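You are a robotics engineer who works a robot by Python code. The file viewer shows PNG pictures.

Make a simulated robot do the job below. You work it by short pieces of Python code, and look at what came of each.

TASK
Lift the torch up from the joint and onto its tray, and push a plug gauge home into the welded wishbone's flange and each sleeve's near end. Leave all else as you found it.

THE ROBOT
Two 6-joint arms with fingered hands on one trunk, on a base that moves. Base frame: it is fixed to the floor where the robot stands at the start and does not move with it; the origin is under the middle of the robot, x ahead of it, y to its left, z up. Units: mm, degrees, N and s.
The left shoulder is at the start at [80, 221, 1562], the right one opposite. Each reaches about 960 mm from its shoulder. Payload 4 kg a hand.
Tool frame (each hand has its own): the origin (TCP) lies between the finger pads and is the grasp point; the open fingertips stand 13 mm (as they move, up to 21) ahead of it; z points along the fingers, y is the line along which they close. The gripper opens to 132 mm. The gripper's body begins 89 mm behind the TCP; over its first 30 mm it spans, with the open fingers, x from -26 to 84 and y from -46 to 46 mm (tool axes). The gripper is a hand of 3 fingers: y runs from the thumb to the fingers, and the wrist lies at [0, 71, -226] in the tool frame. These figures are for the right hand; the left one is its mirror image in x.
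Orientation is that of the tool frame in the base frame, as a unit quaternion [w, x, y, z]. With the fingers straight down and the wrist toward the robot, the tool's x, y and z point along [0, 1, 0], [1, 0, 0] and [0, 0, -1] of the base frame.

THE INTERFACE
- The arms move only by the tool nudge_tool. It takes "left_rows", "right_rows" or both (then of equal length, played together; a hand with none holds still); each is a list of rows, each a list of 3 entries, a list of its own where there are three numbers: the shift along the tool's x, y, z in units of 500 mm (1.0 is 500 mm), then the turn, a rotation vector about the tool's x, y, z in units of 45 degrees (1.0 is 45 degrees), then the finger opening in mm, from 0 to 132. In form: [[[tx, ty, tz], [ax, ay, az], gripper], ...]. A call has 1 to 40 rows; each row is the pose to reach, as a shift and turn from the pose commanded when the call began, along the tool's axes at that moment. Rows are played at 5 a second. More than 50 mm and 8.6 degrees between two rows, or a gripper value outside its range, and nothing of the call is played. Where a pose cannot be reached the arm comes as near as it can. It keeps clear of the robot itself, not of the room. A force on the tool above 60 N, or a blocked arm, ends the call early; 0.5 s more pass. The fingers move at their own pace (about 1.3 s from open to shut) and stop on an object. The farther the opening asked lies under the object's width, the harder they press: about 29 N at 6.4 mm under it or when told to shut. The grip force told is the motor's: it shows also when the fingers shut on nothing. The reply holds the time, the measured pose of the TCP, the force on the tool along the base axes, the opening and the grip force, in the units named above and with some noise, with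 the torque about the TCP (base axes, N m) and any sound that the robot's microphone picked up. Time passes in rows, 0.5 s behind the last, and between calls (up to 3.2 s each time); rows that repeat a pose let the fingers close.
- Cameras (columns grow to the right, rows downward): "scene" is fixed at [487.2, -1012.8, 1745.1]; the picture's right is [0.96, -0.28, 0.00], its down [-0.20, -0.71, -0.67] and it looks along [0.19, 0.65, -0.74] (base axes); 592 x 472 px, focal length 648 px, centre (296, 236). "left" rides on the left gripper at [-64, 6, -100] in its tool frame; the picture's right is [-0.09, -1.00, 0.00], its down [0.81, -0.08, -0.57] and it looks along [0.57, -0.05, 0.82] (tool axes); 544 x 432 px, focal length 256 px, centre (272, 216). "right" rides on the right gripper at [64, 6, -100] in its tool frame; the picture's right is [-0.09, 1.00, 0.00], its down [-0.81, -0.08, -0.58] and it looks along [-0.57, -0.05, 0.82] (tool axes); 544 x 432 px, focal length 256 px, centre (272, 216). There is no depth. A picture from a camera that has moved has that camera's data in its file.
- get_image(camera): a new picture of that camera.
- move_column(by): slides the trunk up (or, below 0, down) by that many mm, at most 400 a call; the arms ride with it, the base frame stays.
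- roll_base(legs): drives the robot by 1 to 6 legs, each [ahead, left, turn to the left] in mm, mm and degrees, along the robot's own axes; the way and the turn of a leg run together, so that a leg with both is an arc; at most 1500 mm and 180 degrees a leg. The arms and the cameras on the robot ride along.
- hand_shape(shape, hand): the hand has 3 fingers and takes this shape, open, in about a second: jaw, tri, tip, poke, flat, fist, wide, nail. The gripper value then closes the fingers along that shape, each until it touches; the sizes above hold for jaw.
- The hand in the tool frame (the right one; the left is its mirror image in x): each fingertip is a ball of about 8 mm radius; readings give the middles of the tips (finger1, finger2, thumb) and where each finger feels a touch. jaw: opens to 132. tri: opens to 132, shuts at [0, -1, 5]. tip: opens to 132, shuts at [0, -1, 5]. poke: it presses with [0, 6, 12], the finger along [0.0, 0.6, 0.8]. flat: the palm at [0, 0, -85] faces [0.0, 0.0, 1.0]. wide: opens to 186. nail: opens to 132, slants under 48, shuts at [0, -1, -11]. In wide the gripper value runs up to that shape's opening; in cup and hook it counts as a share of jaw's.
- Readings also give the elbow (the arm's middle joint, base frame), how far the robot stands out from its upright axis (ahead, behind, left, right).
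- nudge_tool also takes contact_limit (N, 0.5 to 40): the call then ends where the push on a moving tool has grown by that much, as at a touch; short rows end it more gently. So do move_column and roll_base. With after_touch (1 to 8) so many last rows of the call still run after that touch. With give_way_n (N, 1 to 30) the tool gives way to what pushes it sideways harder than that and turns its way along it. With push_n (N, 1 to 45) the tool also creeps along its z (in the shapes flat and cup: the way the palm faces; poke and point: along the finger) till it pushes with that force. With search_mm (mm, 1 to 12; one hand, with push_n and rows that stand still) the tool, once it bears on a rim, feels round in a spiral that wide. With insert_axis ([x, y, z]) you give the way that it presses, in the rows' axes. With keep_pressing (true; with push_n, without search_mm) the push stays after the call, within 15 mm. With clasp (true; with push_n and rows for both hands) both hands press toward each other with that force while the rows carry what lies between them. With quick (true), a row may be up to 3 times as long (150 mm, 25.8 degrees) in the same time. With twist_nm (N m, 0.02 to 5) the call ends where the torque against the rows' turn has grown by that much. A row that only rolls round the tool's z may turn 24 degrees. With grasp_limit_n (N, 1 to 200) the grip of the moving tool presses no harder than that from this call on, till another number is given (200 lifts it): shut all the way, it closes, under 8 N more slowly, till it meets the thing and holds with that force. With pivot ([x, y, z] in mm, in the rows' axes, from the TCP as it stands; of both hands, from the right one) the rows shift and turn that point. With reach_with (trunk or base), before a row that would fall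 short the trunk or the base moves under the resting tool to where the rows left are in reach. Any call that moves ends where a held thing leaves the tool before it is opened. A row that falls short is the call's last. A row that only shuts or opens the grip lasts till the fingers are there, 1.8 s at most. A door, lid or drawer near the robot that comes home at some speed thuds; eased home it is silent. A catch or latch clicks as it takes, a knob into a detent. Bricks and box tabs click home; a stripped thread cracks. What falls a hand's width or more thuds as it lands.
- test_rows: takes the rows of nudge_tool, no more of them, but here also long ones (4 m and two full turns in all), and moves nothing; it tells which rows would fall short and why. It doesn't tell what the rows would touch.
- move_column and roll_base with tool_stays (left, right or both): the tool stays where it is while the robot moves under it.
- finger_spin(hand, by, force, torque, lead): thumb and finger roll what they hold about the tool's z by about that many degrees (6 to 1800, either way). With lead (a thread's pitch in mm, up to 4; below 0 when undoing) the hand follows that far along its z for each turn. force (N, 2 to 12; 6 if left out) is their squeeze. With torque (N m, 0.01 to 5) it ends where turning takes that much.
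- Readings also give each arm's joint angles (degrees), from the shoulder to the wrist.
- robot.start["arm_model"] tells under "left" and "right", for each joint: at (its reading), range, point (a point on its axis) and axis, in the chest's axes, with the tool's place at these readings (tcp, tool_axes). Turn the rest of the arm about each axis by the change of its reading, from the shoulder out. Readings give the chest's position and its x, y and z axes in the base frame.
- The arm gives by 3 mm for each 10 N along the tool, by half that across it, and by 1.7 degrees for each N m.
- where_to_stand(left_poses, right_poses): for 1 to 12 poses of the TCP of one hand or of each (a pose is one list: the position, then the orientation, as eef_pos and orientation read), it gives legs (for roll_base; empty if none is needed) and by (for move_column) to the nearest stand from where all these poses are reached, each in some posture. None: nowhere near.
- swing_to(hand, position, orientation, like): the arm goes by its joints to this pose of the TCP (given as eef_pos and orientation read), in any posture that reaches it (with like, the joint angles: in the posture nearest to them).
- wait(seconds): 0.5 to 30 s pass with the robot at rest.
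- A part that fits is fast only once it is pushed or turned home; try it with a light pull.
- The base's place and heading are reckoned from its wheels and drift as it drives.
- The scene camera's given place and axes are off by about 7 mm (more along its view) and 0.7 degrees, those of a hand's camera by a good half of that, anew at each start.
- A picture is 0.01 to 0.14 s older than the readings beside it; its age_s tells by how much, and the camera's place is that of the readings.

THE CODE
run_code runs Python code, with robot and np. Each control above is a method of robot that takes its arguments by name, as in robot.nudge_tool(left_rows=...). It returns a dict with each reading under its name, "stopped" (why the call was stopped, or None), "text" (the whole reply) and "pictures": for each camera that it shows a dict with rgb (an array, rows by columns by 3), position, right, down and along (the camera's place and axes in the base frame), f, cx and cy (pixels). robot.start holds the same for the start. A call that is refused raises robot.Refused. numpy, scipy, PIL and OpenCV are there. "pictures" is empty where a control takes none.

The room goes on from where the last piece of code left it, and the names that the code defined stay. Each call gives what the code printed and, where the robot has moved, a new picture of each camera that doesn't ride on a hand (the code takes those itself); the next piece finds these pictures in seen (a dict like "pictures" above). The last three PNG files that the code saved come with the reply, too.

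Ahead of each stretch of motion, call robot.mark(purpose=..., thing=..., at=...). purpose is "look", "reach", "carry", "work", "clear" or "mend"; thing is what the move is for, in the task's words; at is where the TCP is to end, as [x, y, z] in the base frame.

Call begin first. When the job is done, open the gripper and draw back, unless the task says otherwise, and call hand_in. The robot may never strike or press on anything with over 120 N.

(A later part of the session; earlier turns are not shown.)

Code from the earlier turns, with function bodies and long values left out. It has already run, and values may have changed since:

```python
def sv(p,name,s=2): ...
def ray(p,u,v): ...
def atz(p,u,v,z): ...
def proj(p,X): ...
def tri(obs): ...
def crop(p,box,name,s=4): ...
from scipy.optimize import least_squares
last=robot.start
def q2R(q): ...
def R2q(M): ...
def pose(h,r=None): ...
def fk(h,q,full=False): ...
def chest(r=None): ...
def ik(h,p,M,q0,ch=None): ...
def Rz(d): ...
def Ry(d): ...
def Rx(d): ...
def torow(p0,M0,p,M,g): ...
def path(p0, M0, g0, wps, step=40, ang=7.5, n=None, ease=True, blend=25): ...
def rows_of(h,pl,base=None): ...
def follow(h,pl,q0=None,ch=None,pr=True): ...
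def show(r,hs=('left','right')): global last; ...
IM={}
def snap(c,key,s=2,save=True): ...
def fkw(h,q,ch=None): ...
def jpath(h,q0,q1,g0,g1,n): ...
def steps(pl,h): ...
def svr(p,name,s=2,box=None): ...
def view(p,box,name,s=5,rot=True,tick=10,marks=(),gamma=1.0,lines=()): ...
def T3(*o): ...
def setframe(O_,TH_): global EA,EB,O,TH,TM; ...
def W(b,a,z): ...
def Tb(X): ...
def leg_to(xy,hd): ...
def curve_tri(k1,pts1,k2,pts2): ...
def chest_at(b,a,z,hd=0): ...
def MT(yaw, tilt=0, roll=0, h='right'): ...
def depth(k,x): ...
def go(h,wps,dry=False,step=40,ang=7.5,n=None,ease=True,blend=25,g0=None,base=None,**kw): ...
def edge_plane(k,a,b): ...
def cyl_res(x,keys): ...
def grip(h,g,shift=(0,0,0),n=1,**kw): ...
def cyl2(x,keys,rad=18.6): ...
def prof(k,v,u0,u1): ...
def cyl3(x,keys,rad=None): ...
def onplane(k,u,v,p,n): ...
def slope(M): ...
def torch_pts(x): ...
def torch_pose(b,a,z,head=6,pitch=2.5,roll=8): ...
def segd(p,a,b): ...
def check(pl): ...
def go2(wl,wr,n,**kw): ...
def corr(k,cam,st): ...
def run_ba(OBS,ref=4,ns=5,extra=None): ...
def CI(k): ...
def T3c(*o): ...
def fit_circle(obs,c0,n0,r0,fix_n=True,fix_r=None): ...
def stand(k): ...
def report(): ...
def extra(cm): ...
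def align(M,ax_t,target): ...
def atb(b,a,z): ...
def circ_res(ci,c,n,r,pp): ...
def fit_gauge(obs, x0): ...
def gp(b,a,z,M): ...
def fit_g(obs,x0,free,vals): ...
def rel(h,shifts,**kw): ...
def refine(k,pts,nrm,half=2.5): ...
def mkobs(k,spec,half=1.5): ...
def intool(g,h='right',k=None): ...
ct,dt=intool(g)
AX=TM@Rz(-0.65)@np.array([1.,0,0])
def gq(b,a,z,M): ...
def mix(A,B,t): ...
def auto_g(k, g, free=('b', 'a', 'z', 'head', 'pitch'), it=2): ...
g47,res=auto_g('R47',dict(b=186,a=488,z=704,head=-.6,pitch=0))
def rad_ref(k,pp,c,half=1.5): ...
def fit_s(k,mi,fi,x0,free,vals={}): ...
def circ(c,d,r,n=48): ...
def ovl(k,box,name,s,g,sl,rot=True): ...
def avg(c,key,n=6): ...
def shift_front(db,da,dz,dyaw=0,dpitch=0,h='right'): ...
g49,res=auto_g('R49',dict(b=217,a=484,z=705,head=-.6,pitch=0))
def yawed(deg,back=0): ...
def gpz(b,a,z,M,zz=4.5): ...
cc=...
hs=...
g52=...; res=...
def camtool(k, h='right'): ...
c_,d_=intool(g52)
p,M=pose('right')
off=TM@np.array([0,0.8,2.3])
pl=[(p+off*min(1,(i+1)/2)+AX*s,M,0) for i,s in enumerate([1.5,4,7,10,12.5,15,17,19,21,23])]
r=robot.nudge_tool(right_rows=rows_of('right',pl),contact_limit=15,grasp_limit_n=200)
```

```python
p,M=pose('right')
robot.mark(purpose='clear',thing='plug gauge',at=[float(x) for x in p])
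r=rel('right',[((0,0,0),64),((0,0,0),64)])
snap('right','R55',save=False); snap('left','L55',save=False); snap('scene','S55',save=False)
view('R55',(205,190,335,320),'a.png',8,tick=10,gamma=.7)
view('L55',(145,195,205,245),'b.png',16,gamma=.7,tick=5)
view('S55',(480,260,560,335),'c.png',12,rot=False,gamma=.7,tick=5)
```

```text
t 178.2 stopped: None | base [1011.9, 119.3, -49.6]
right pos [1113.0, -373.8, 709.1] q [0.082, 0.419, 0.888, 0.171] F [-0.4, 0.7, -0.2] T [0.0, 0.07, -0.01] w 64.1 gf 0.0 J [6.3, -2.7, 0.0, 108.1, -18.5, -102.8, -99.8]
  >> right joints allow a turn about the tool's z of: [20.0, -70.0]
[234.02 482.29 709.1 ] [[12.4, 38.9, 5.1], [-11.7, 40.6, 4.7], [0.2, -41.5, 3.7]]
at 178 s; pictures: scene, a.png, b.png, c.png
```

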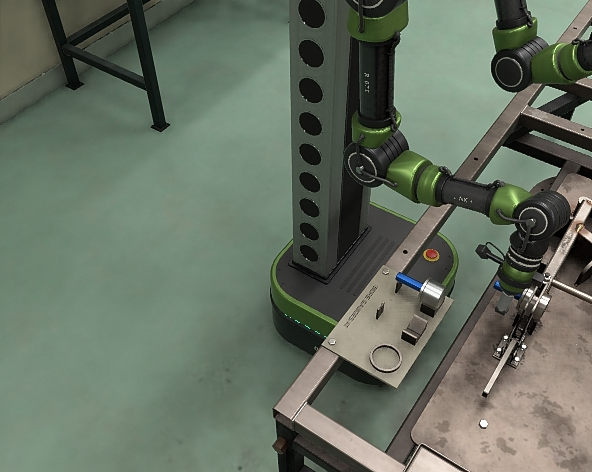

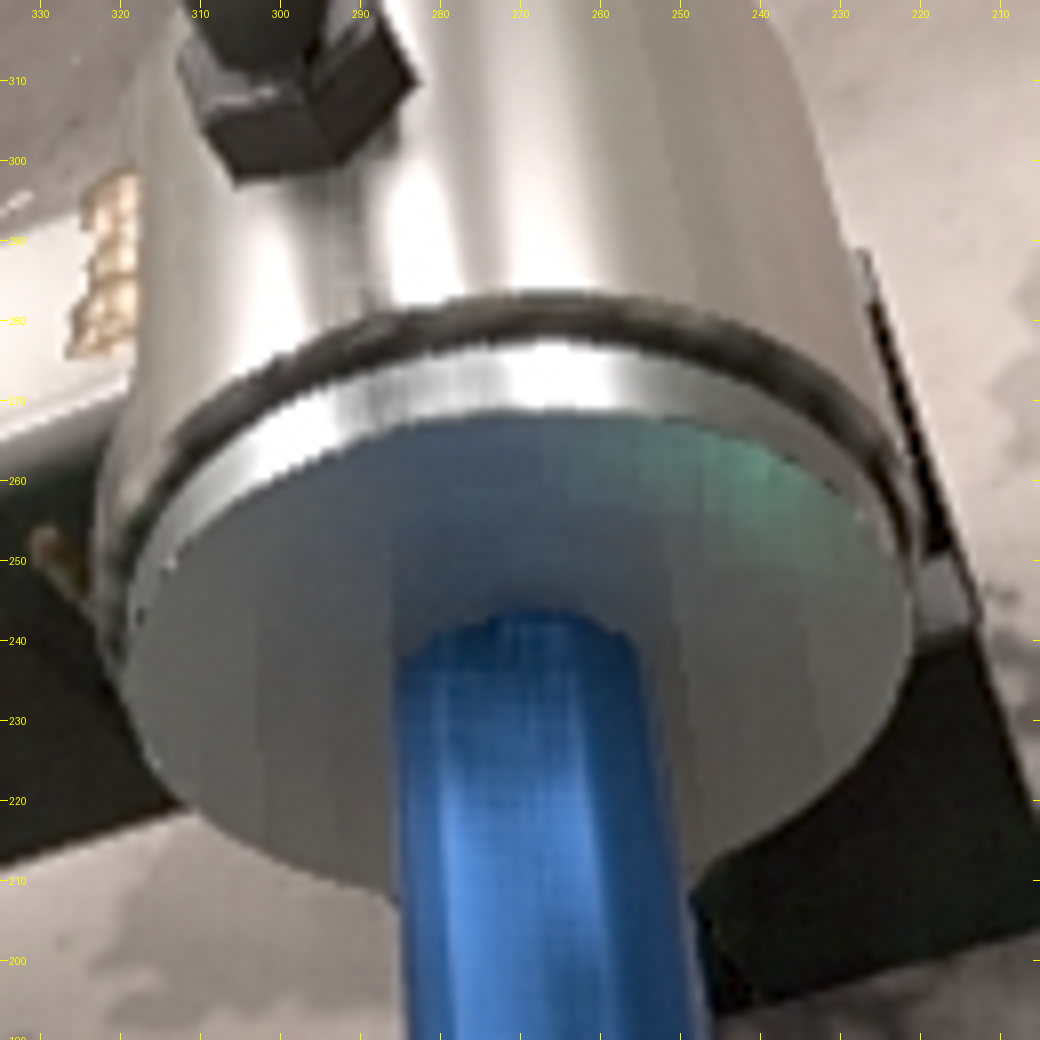

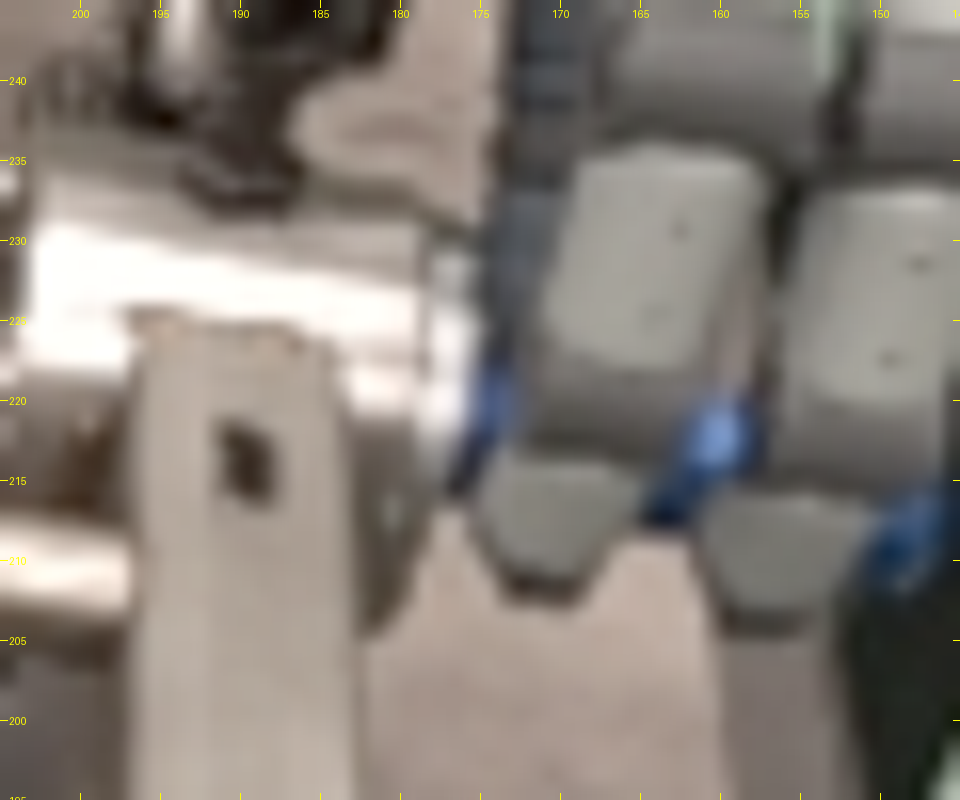

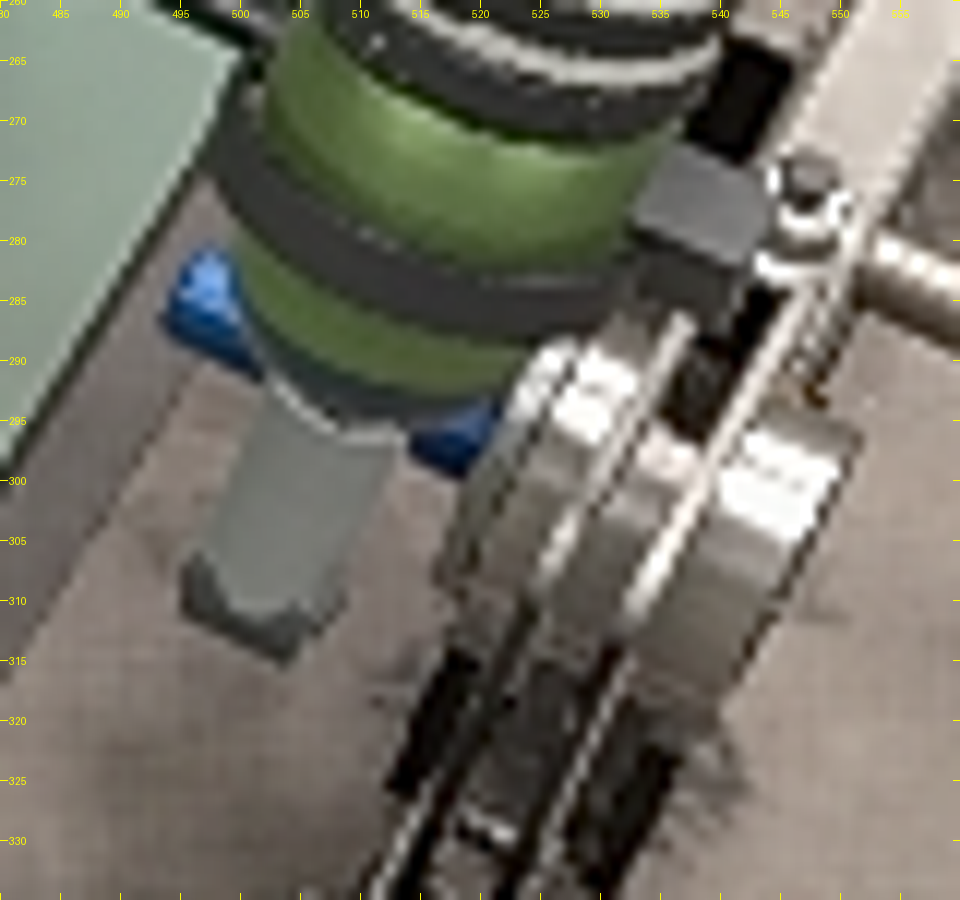

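```python
cb=rad_ref('R55',[(268,269),(285,266.5),(300,260.5),(312,251),(319,237),(315,224),(305,215),(290,209.5),(250,267.5),(235,261.5),(224,251),(221,241),(225,229),(235,219),(245,213)],(270,238),1.0)
cf=rad_ref('R55',[(266,277.3),(280,276.3),(292,273),(303,267.5),(312,259.5),(253,276.3),(241,272.5),(231,265.5)],(270,245),1.0)
so=rad_ref('R55',[(266,283.7),(280,282.5),(292,279),(303,274),(313,266),(253,282.5),(241,279),(231,271.5),(225,265),(323,247)],(270,248),1.0)
hs=[tuple(x) for x,_ in refine('R55',np.array([(285.5,230),(284.7,200),(254,232),(247.5,200)],float),[(1,0)]*4,1.5)]
A=fit_circle({'R55':cb},[255,483,703],[1,-.011,0],26,fix_r=26); print(A)
print(fit_circle({'R55':cb},[255,483,703],[1,-.011,0],26,fix_r=26,fix_n=False))
def cres(k,pts,b,a,z,r): return np.array(circ_res(CI(k),W(b,a,z),AX,r,pts))
s=least_squares(lambda x:cres('R55',cf,A[0][0]+x[0],A[0][1],A[0][2],26),[4.]); print('collar thickness',s.x,np.round(s.fun,1))
for ro in (26.5,27,27.5,28): print(ro,fit_circle({'R55':so},[259,483,704],[1,-.011,0],ro,fix_r=ro))
# same for the flange gauge picture history
print(last['right_eef_pos'])
```

```text
(array([254.66, 483.69, 702.88,  26.  ,   0.  ,   0.  ,   0.  ]), np.float64(1.02))
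(array([ 254.07,  483.49,  703.65, -864.62,    0.  ,    0.01,    0.02]), np.float64(0.76))
collar thickness [4.91] [-0.6  0.2  0.1 -0.1 -0.2  0.2  0.2  0.3]
26.5 (array([255.52, 481.71, 709.4 ,  26.5 ,   0.  ,   0.  ,   0.  ]), np.float64(0.41))
27 (array([257.11, 482.26, 707.63,  27.  ,   0.  ,   0.  ,   0.  ]), np.float64(0.41))
27.5 (array([258.8 , 482.83, 705.78,  27.5 ,   0.  ,   0.  ,   0.  ]), np.float64(0.41))
28 (array([260.45, 483.39, 703.97,  28.  ,   0.  ,   0.  ,   0.  ]), np.float64(0.41))
[1113.0, -373.8, 709.1]
at 178 s; pictures: none, as the robot has not moved
```

```python
p,M=pose('right')
robot.mark(purpose='work',thing='plug gauge into the sleeve',at=[float(x) for x in p+M@np.array([-2,0,4])])
r=rel('right',[((1.5,0,2),46),((1.5,0,4),28),((0.5,0,4),26),((-1,0,4),26),((-2.5,0,4),26),((-4,0,4),26),((-5.5,0,4),26),((-7,0,4),26)],contact_limit=12)
print(TM.T@np.array(last['right_force']))
snap('right','R56',save=False); snap('left','L56',save=False); snap('scene','S56',save=False)
view('R56',(205,190,335,320),'a.png',8,tick=10,gamma=.7)
view('L56',(145,195,205,245),'b.png',16,gamma=.7,tick=5)
view('S56',(480,260,560,335),'c.png',12,rot=False,gamma=.7,tick=5)
```

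```text
t 180.2 stopped: None | base [1011.7, 119.4, -49.6]
right pos [1115.8, -375.3, 701.7] q [0.08, 0.416, 0.889, 0.173] F [-6.9, 7.0, 1.6] T [-0.07, -0.08, 0.21] w 25.2 gf 0.1 J [6.1, -2.3, 0.0, 106.4, -18.3, -101.7, -99.7]
  >> right_touch: [-, [-17.2, 22.7, 3.1], -]
  >> right joints allow a turn about the tool's z of: [20.0, -70.0]
[236.96 483.5  701.7 ] [[11.6, 21.1, 5.1], [-12.1, 21.1, 4.8], [-0.4, -22.1, 4.4]]
[-9.79 -0.87  1.6 ]
at 180 s; pictures: scene, a.png, b.png, c.png
```

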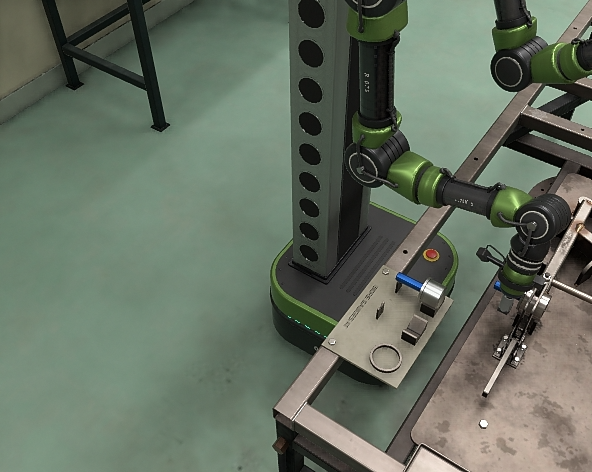

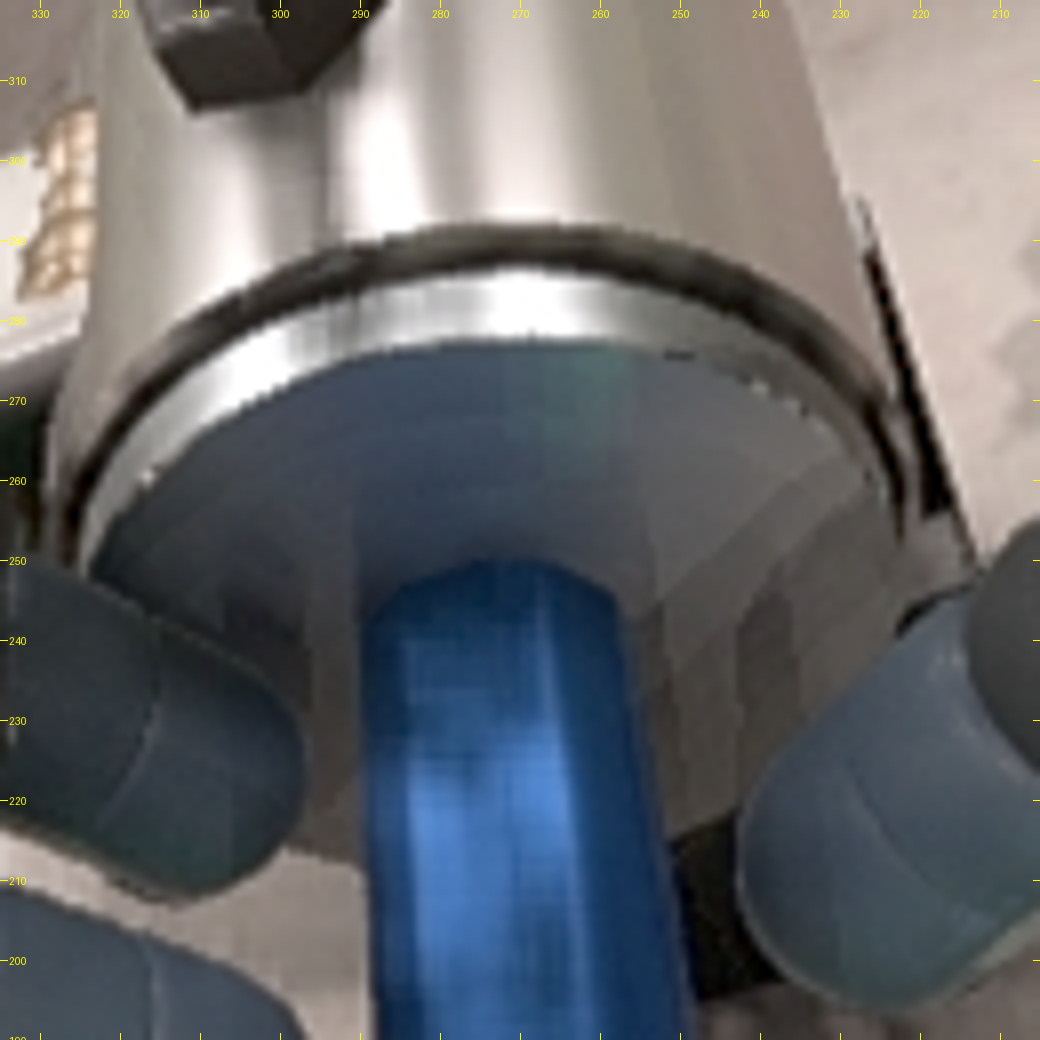

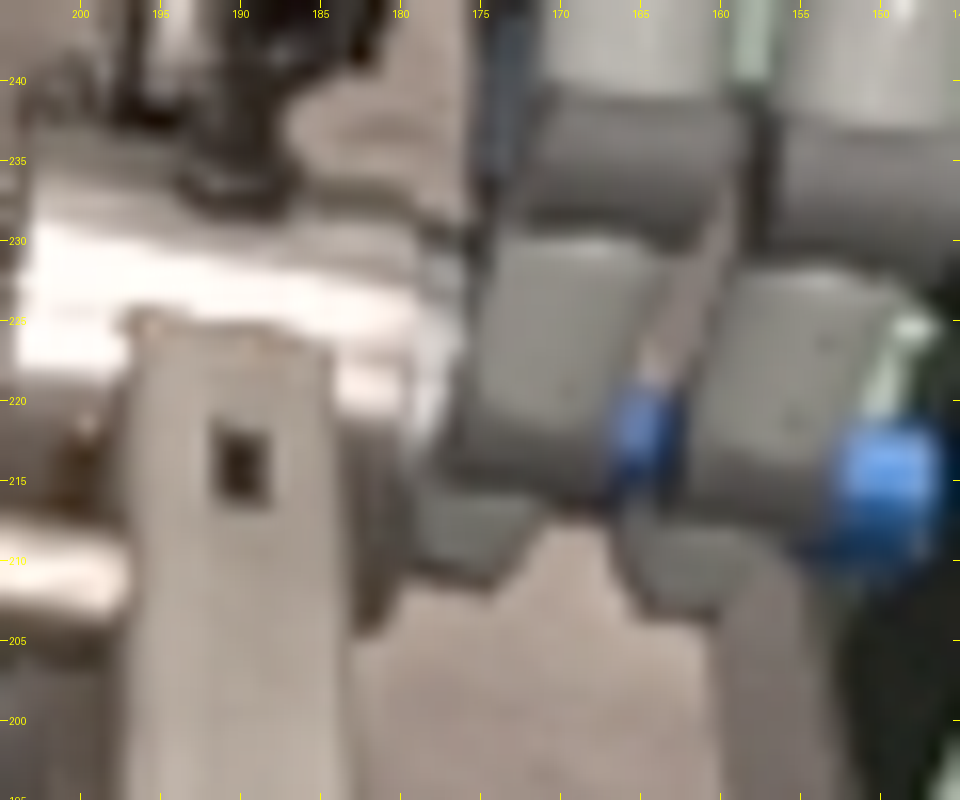

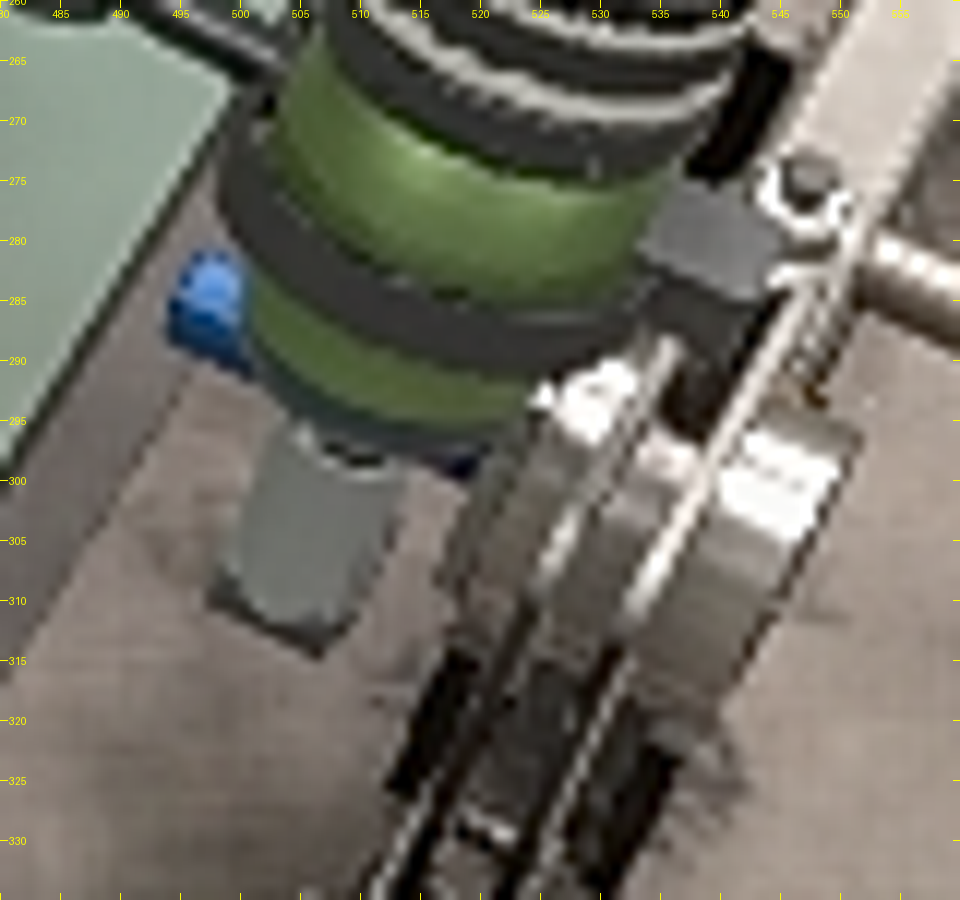

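```python
p,M=pose('right')
M2h=MT(93.0,-3)@Rx(-22); print(TM.T@M2h)
ctg=np.array([4.5,0.0,3.8])
pH2=W(99.4,346,764.6)-M2h@ctg; print(Tb(pH2))
pre=pH2-52*M2h[:,2]
wps=[(p-7*AX,M,44),(p-10*AX-42*M[:,2],M,60),(W(205,420,790),mix(M,M2h,.4),72),(W(165,340,818),mix(M,M2h,.8),76),(pre,M2h,76)]
pl=go('right',wps,dry=True,step=38,blend=14)
for x in pl: print(Tb(x[0]),round(x[2]))
print(robot.test_rows(right_rows=rows_of('right',pl+path(pre,M2h,76,[(pH2,M2h,76)])))['text'])
# reach at the far sleeve with the expected pose of the gauge in the hand
for roll in (-22,-27,-30):
    Mf=align(MT(89.8,-3)@Rx(roll),dt,AX)
    for b in (430,485):
        q,e=ik('right',gq(b,481,703.5,Mf),Mf,np.array(last['right_joint angles'])); print(roll,b,q,round(e,2))
    Mq=MT(89.35,0)@Rx(roll); q,e=ik('right',gp(482,481,703.5,Mq),Mq,q); print(roll,'push',q,round(e,2))
```

```text
[[-1.   -0.03 -0.07]
 [-0.05  0.93  0.37]
 [ 0.05  0.37 -0.93]]
[104.15 344.82 767.88]
rows 9 worst 3.885672633800918e-12 q [  38.59   -4.41    0.    128.04  -16.91 -113.06 -139.2 ]
[229.52 479.33 712.22] 48
[225.15 464.02 743.65] 61
[214.53 440.63 768.74] 67
[202.66 415.42 790.77] 72
[187.49 384.98 802.26] 74
[172.09 354.18 813.04] 75
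[146.14 335.23 817.35] 76
[119.92 328.6  816.45] 76
[107.69 325.5  816.03] 76
every row is in reach
right fingertips at the last pose, as now bent (base frame): [[935.0, -338.0, 772.0], [951.0, -356.0, 771.0], [913.0, -374.0, 756.0]]
-22 430 [   4.92   29.9     0.     62.42  -17.72  -87.87 -100.67] 0.0
-22 485 [  4.57  43.09   0.    39.39 -18.1  -78.61 -97.29] 0.0
-22 push [  4.54  40.9    0.    43.75 -18.04 -84.12 -91.13] 0.0
-27 430 [   7.01   30.25    0.     61.4   -12.58  -87.09 -102.43] 0.0
-27 485 [  6.47  43.78   0.    37.65 -12.93 -77.23 -99.63] 0.0
-27 push [  6.48  41.47   0.    42.27 -13.02 -82.92 -93.33] 0.0
-30 430 [   8.24   30.55    0.     60.5    -9.51  -86.58 -103.51] 0.0
-30 485 [   7.6    44.42    0.     36.03   -9.83  -76.24 -101.07] 0.0
-30 push [  7.63  41.99   0.    40.9  -10.01 -82.07 -94.68] 0.0
at 180 s; pictures: scene
```

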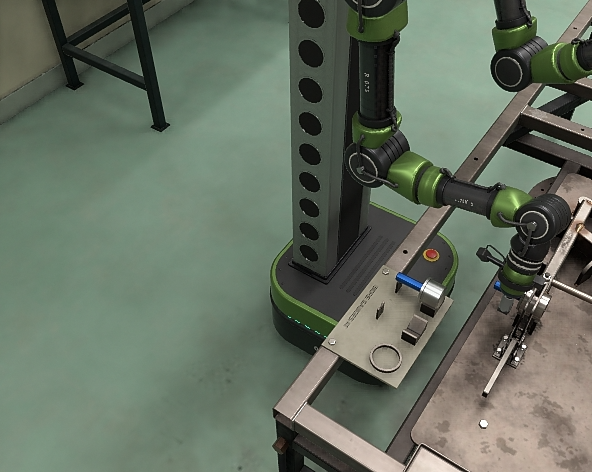

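```python
wps=[(w[0]-2.5*AX,w[1],w[2]) for w in wps]
robot.mark(purpose='reach',thing='last plug gauge',at=[float(x) for x in pH2])
r=go('right',wps,step=36,blend=12)
snap('right','R57',save=False); snap('left','L57',save=False); snap('scene','S57',save=False)
view('R57',(100,0,420,330),'a.png',3,tick=20,gamma=.7)
view('L57',(135,195,205,245),'b.png',14,gamma=.7,tick=5)
view('S57',(380,240,560,360),'c.png',6,rot=False,gamma=.7,tick=10)
```

```text
t 182.7 stopped: None | base [1011.8, 119.3, -49.6]
right pos [912.2, -373.1, 816.1] q [0.059, 0.403, 0.895, 0.18] F [-0.4, 0.3, -1.2] T [0.04, -0.01, 0.02] w 75.9 gf 0.0 J [38.7, -5.6, 0.0, 129.9, -16.6, -113.0, -138.6]
  >> right joints allow a turn about the tool's z of: [0.0, -40.0]
  table pos [105.75 327.79 816.1 ]  aim [105.19 325.53 816.03]
at 183 s; pictures: scene, a.png, b.png, c.png
```

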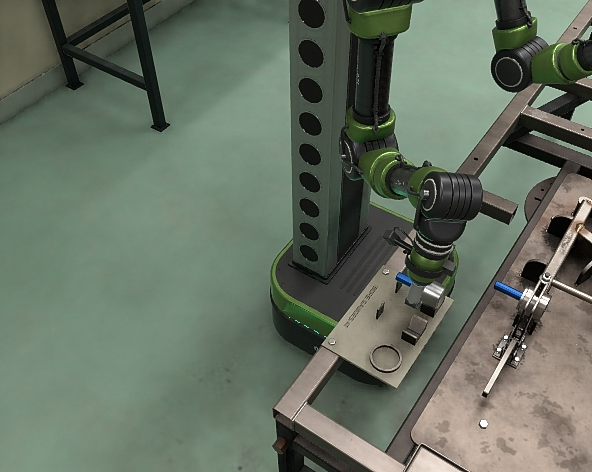

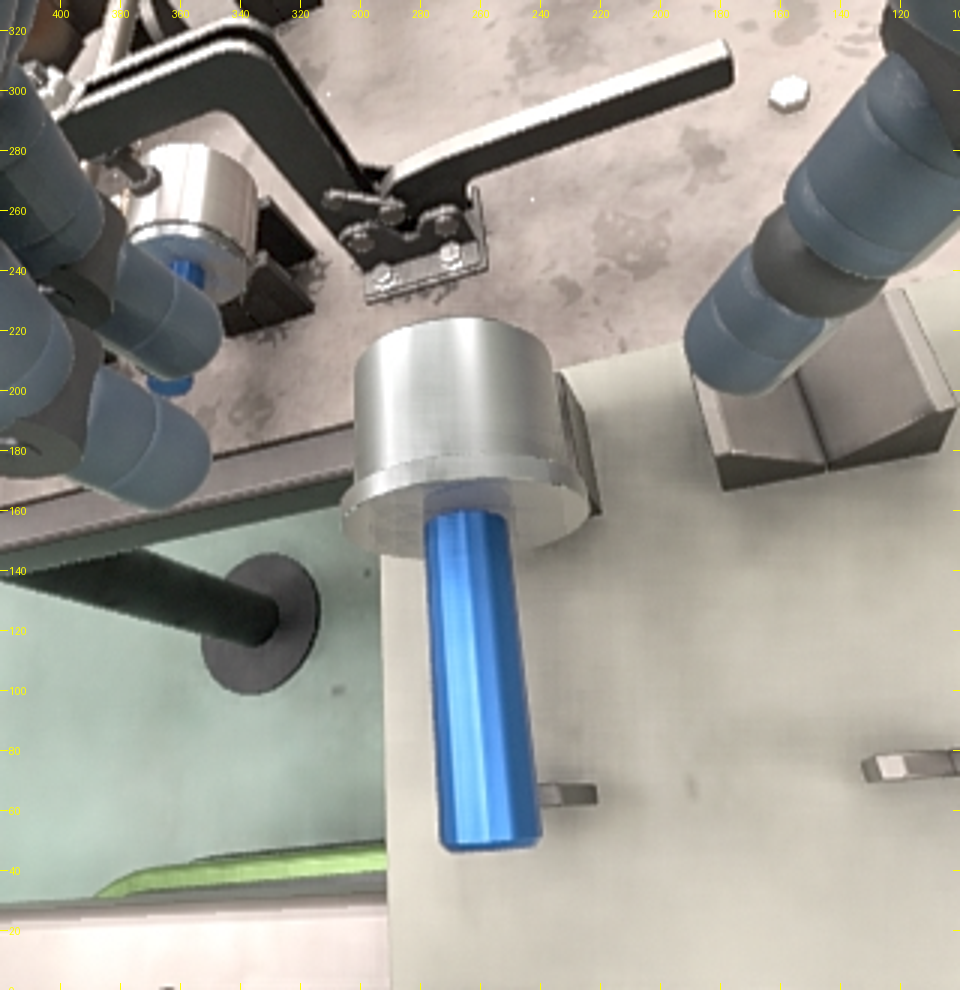

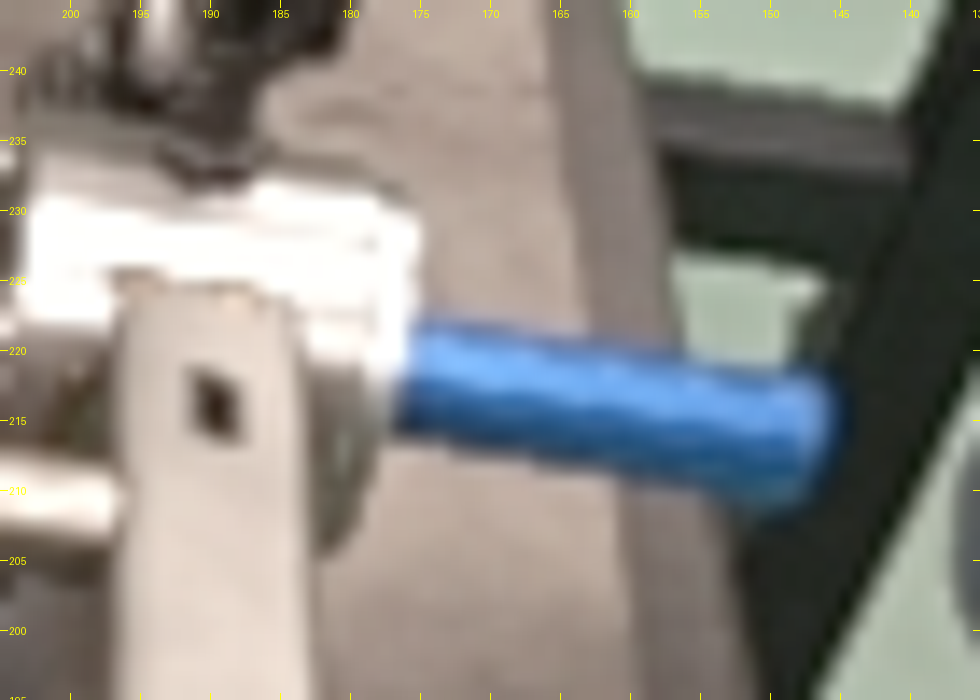

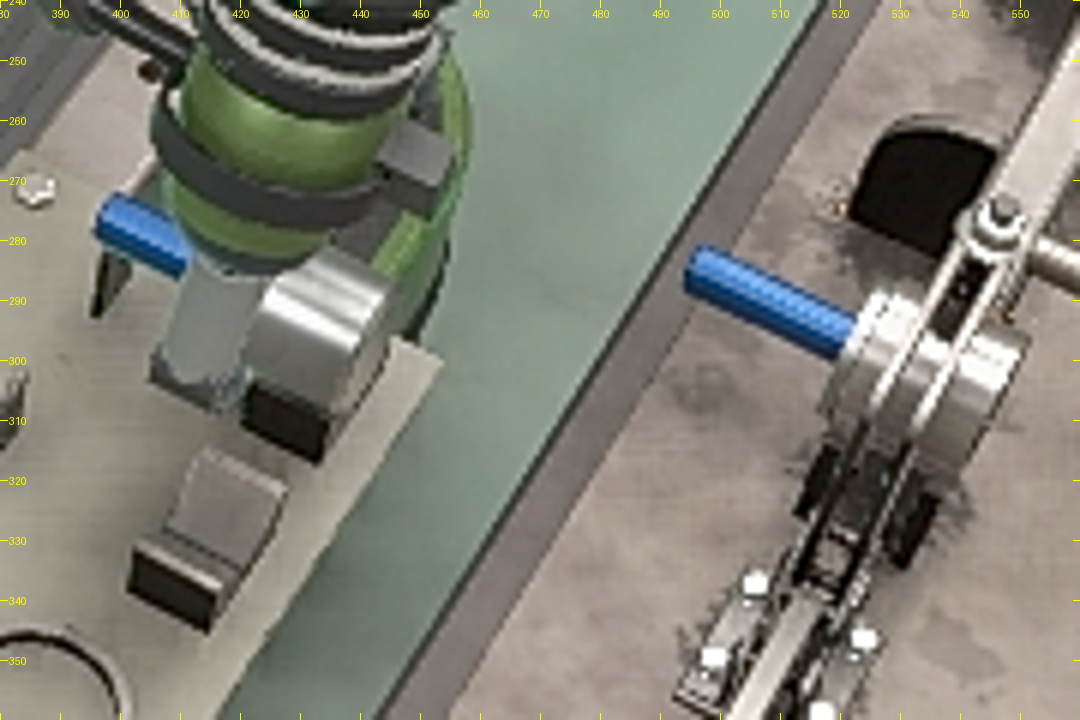

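```python
view('R57',(210,130,320,235),'a.png',9,tick=10)
view('R57',(220,40,300,140),'b.png',7,tick=10)
view('R57',(90,155,200,245),'c.png',7,tick=10)
```

```text
at 183 s; pictures: a.png, b.png, c.png
```

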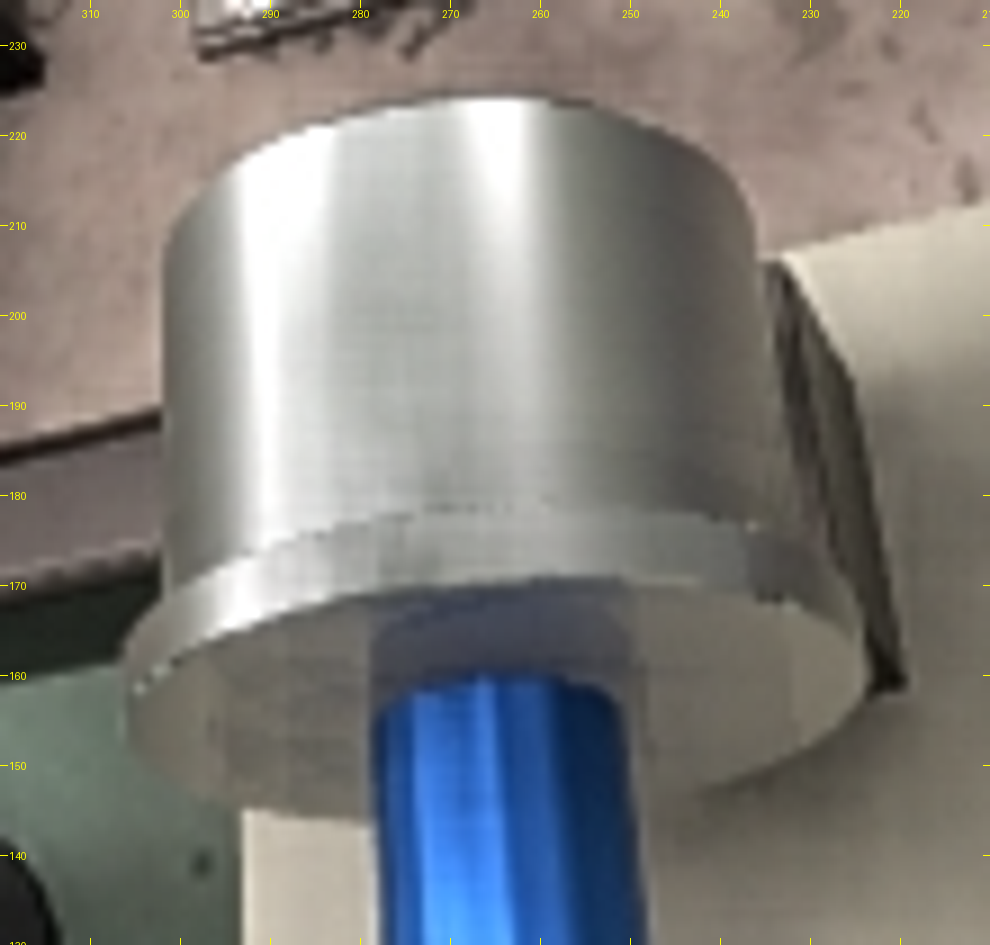

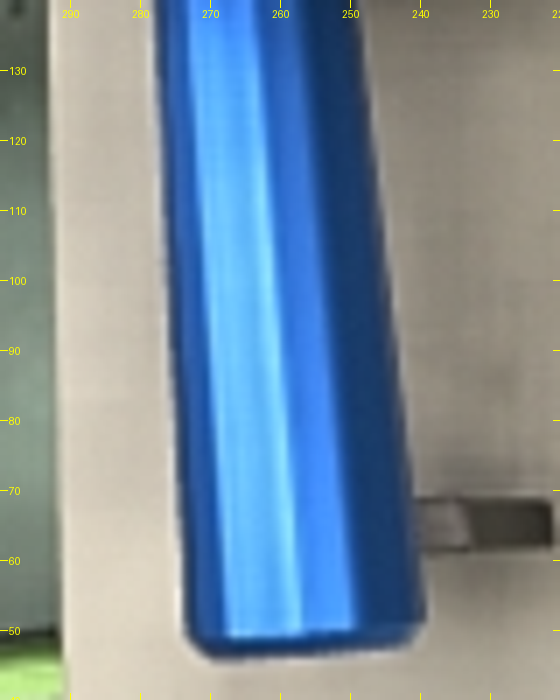

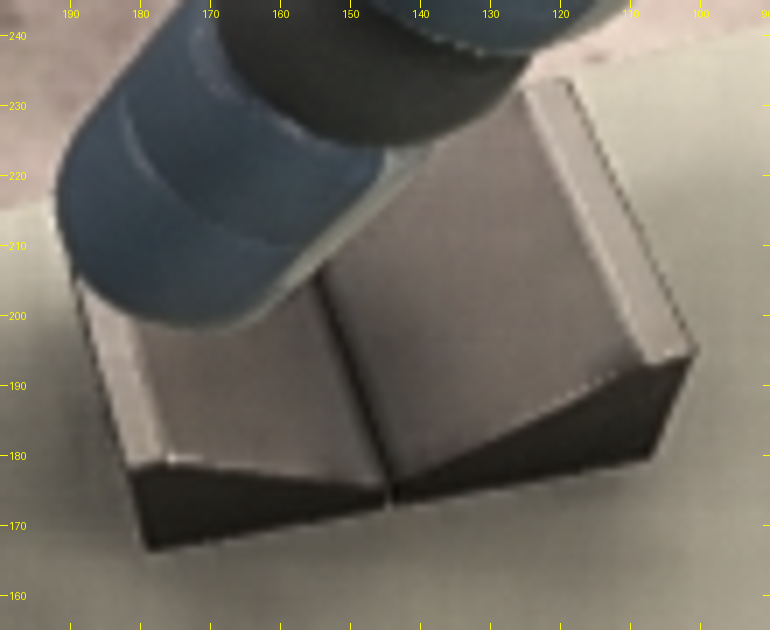

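```python
sp2=[('collar',[(262,170.7,0,1),(280,169,.2,1),(293,165.5,.4,1),(302,160.5,.6,1),(305.5,153,1,0),(300,147.7,1,-1),(290,144.7,.2,-1),(282,143.7,.1,-1),(248,170.5,0,1),(233,168,-.4,1),(224,162,-1,.3),(227,155,1,1),(236,149.5,.4,1)]),
('hs',[(278.3,150,1,0),(277.7,130,1,0),(276.5,105,1,0),(275,80,1,0),(273.8,55,1,0),(250,150,1,0),(248,130,1,0),(245,105,1,0),(242,80,1,0),(239.5,55,1,0)]),
('front',[(265,224.4,0,1),(278,222.6,.2,1),(290,218.3,.5,1),(298,212,1,1),(254,223.3,-.2,1),(244,219.3,-.6,1),(238,213.5,-1,.7)]),
('ps',[(301.9,200,1,0),(301.9,187,1,0),(301.9,175,1,0)])]
o57=mkobs('R57',sp2,1.0)
for fr,x0 in ((['b','a','z','head','pitch'],[99,346,765,0,0]),(['b','a','z','head'],[99,346,765,0,0]),(['b','a','head'],[99,346,764.2,0,0])):
    g57,res=fit_g(o57,x0,fr,dict(rc=26,rh=8.9,L=57,F=37)); print(g57,np.abs(res).max(),intool(g57))
ci=CI('R57')
def onz(k,u,v,z):
    o,d=ray(CI(k),u,v); return Tb(o+d*(z-o[2])/d[2])
A=onz('R57',179,166.5,727);B=onz('R57',107,179.5,727);print(A,B)
for u,v in [(182,178.3),(177,179.3),(108,193),(101,194.5)]:
    o,d=ray(ci,u,v); t=((A[0]+B[0])/2-Tb(o)[0])/((TM.T@d)[0]); print(Tb(o+t*d))
print(Tb(IM['R57']['position']),Tb(pose('right')[0]+pose('right')[1]@[64,6,-100]))
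```

```text
{'b': 98.21, 'a': 345.37, 'z': 764.83, 'head': -0.32, 'pitch': -0.09, 'rc': 26.0, 'rh': 8.9, 'L': 57.0, 'rp': 23.45, 'F': 37.0} 1.0 (array([ 4.75, -2.46, 54.46]), array([-1.  , -0.03, -0.06]))
{'b': 98.2, 'a': 345.37, 'z': 764.84, 'head': -0.3, 'pitch': 0.0, 'rc': 26.0, 'rh': 8.9, 'L': 57.0, 'rp': 23.45, 'F': 37.0} 1.1 (array([ 4.76, -2.45, 54.45]), array([-1.  , -0.03, -0.05]))
{'b': 98.5, 'a': 345.6, 'z': 764.2, 'head': -0.27, 'pitch': 0.0, 'rc': 26.0, 'rh': 8.9, 'L': 57.0, 'rp': 23.45, 'F': 37.0} 1.3 (array([ 4.43, -2.48, 55.11]), array([-1.  , -0.03, -0.05]))
[107.5  292.66 727.  ] [107.09 246.15 727.  ]
[107.29 292.79 751.67]
[107.29 289.69 751.66]
[107.29 249.93 751.25]
[107.29 246.21 751.39]
[ 47.22 293.88 914.4 ] [ 46.96 293.79 913.67]
at 183 s; pictures: none, as the robot has not moved
```

```python
for roll in (-14,-17,-20):
    Mx=MT(93.2,-3)@Rx(roll); px=W(98.3,345.4,764.6)-Mx@np.array([4.6,-0.5,3.8])
    pl=go('right',[(px,Mx,76)],dry=True,step=16)
    print(roll,Tb(px),robot.test_rows(right_rows=rows_of('right',pl+path(px,Mx,76,[(px+[0,0,25],Mx,76)])))['text'].split('\n')[:3])
```

```text
rows 5 worst 3.2032098926516895e-11 q [  30.85  -12.91    0.    127.55  -23.62 -101.17 -131.15]
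-14 [103.11 345.23 768.16] ['every row is in reach', 'right fingertips at the last pose, as now bent (base frame): [[950.0, -321.0, 799.0], [967.0, -338.0, 798.0], [891.0, -390.0, 778.0]]']
rows 5 worst 8.614178625835925e-13 q [  32.95  -11.77    0.    126.63  -20.85 -102.65 -132.57]
-17 [103.12 345.04 768.13] ['every row is in reach', 'right fingertips at the last pose, as now bent (base frame): [[950.0, -321.0, 802.0], [966.0, -339.0, 800.0], [892.0, -390.0, 776.0]]']
rows 5 worst 7.050508000190597e-13 q [  34.95  -10.62    0.    125.55  -18.17 -104.17 -133.84]
-20 [103.13 344.84 768.1 ] ['every row is in reach', 'right fingertips at the last pose, as now bent (base frame): [[950.0, -322.0, 804.0], [966.0, -339.0, 803.0], [892.0, -389.0, 773.0]]']
at 183 s; pictures: scene
```

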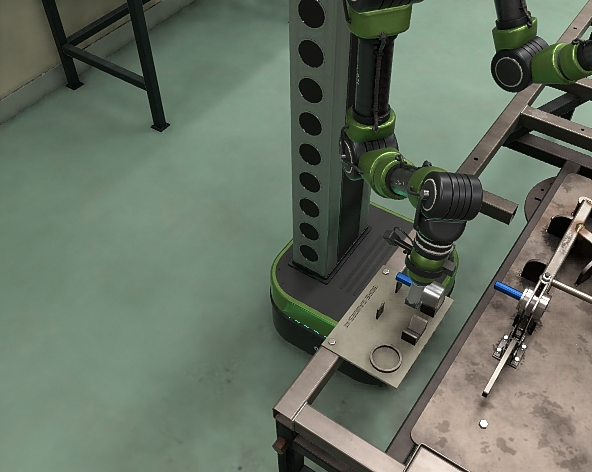

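```python
Mx=MT(93.2,-3)@Rx(-16); px=W(98.3,345.4,764.6)-Mx@np.array([4.6,-0.5,3.8])
robot.mark(purpose='reach',thing='last plug gauge',at=[float(x) for x in px])
r=go('right',[(px-22*Mx[:,2],mix(pose('right')[1],Mx,.7),76),(px,Mx,68)],step=16,blend=8)
snap('right','R58',save=False); view('R58',(160,20,380,320),'a.png',4,tick=10)
print(last['right_fingertips'])
```

```text
t 184.2 stopped: None | base [1011.8, 119.3, -49.6]
right pos [924.2, -360.1, 768.2] q [0.029, 0.401, 0.905, 0.139] F [-0.1, 0.0, 1.6] T [-0.01, 0.0, 0.0] w 67.8 gf 0.0 J [32.1, -12.3, 0.0, 127.4, -22.0, -102.6, -132.3]
  >> right joints allow a turn about the tool's z of: [20.0, -40.0]
  table pos [103.35 345.32 768.2 ]  aim [103.12 345.1  768.14]
[[11.9, 42.0, 4.7], [-12.0, 42.2, 5.2], [-0.2, -42.8, 3.6]]
at 184 s; pictures: scene, a.png
```

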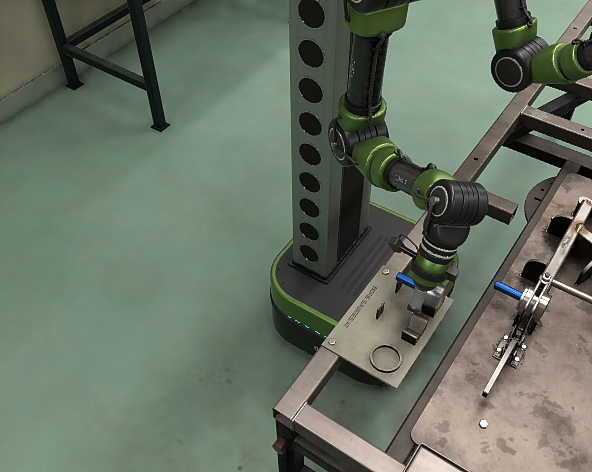

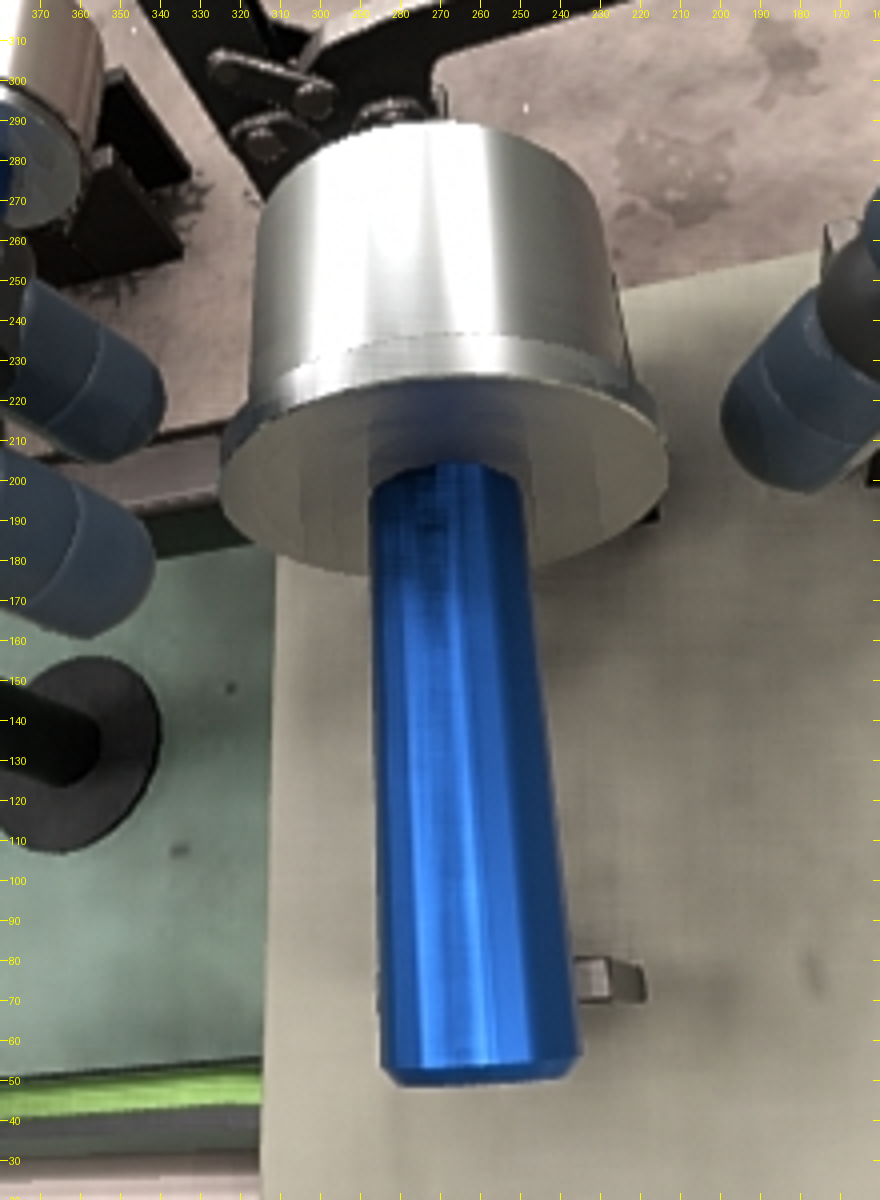

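```python
cc=rad_ref('R58',[(265,226.5),(285,225.5),(302,221),(316,213),(324.5,200),(320,187),(305,179),(292,176.3),(248,225.3),(230,221),(217,212),(213,202),(219,190),(235,181)],(269,201),1.5)
hs=[tuple(x) for x,_ in refine('R58',np.array([(287.3,190),(287,150),(286,110),(285,65),(249.3,192),(245,150),(241,110),(236,65)],float),[(1,0)]*8,1.5)]
fr=rad_ref('R58',[(272,289.5),(288,287),(302,280),(256,288.5),(243,284),(234,276)],(272,255),1.5)
g58,res=fit_g([('R58','collar',cc),('R58','hs',hs),('R58','front',fr)],[98,345,765,0,0],['b','a','z','head','pitch'],dict(rc=26,rh=8.9,L=57,F=37)); print(g58,np.abs(res).max())
def incam(k,g):
    # gauge pose in the tool frame that belongs to the picture's own camera pose
    P=IM[k]; Rc=np.array([P['right'],P['down'],P['along']],float).T
    Rt=Rc@np.linalg.inv(RC0); u,_,vt=np.linalg.svd(Rt); Rt=u@vt; pt=np.array(P['position'])-Rt@[64,6,-100]
    c=W(g['b'],g['a'],g['z']); d=TM@Rz(g['head'])@Ry(g['pitch'])@[1,0,0]
    return Rt.T@(c-pt),Rt.T@d*100,Tb(pt)
RC0=np.array([[-0.09,1,0],[-0.81,-0.08,-0.58],[-0.57,-0.05,0.82]]).T
print('58',incam('R58',g58))
print('44',incam('R44',dict(b=100.84,a=270.62,z=763.78,head=-.46,pitch=.59)))
print('46',incam('R46',dict(b=98.68,a=273.59,z=788.53,head=-7.38,pitch=4.26)))
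print('47',incam('R47',g47)); print('49',incam('R49',g49))
```

```text
{'b': 99.24, 'a': 346.78, 'z': 764.56, 'head': -0.14, 'pitch': 0.38, 'rc': 26.0, 'rh': 8.9, 'L': 57.0, 'rp': 23.45, 'F': 37.0} 1.1
58 (array([4.78, 0.59, 3.27]), array([-99.68,  -4.23,  -6.77]), array([104.27, 345.61, 767.26]))
44 (array([ 2.49, -1.12,  3.11]), array([-99.89,   0.84,  -4.65]), array([103.52, 270.51, 766.94]))
46 (array([5.46, 1.18, 2.69]), array([-99.17, -12.54,  -3.  ]), array([104.24, 271.49, 790.28]))
47 (array([5.08, 1.06, 3.5 ]), array([-98.99, -13.46,  -4.47]), array([192.68, 486.31, 705.12]))
49 (array([5.11, 0.87, 3.42]), array([-98.96, -13.46,  -5.04]), array([221.95, 482.5 , 705.84]))
at 184 s; pictures: none, as the robot has not moved
```

```python
r=rel('right',[((0.7,0,0),56),((0.7,0,0),0)],grasp_limit_n=9)
tips=np.array(last['right_fingertips'])
ok=tips[2][1]<-22 and tips[1][1]>22 and tips[0][1]<29
print(ok)
if ok: r=rel('right',[((0,0,0),0)]*2,grasp_limit_n=200)
snap('right','R59',save=False); view('R59',(160,20,380,320),'a.png',4,tick=10)
```

```text
t 186.0 stopped: None | base [1011.8, 119.3, -49.6]
right pos [924.7, -361.4, 766.7] q [0.03, 0.4, 0.905, 0.139] F [-0.5, 0.9, -0.2] T [-0.03, 0.0, 0.04] w 42.5 gf 0.1 J [32.2, -12.4, 0.0, 127.4, -21.9, -102.4, -132.3]
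  >> right_touch: [[4.9, 24.5, 2.8], -, [2.1, -24.8, 3.3]]
  >> right joints allow a turn about the tool's z of: [20.0, -40.0]
[104.68 344.88 766.7 ] [[11.5, 22.4, 5.8], [-12.2, 30.4, 4.9], [-0.2, -32.7, 4.4]]
True
t 187.1 stopped: None | base [1011.9, 119.3, -49.6]
right pos [924.8, -360.9, 768.0] q [0.031, 0.398, 0.906, 0.14] F [2.7, 0.7, -1.3] T [-0.06, -0.05, 0.26] w 36.1 gf 28.8 J [32.2, -12.4, 0.0, 127.4, -21.7, -102.3, -132.3]
  >> right_touch: [[10.4, 13.4, 3.7], [-10.9, 22.7, 5.6], [1.7, -23.4, 2.7]]
  >> right joints allow a turn about the tool's z of: [20.0, -40.0]
[104.35 345.28 768.  ] [[11.7, 15.6, 5.2], [-12.0, 27.8, 4.9], [-0.4, -26.9, 2.1]]
at 187 s; pictures: scene, a.png
```

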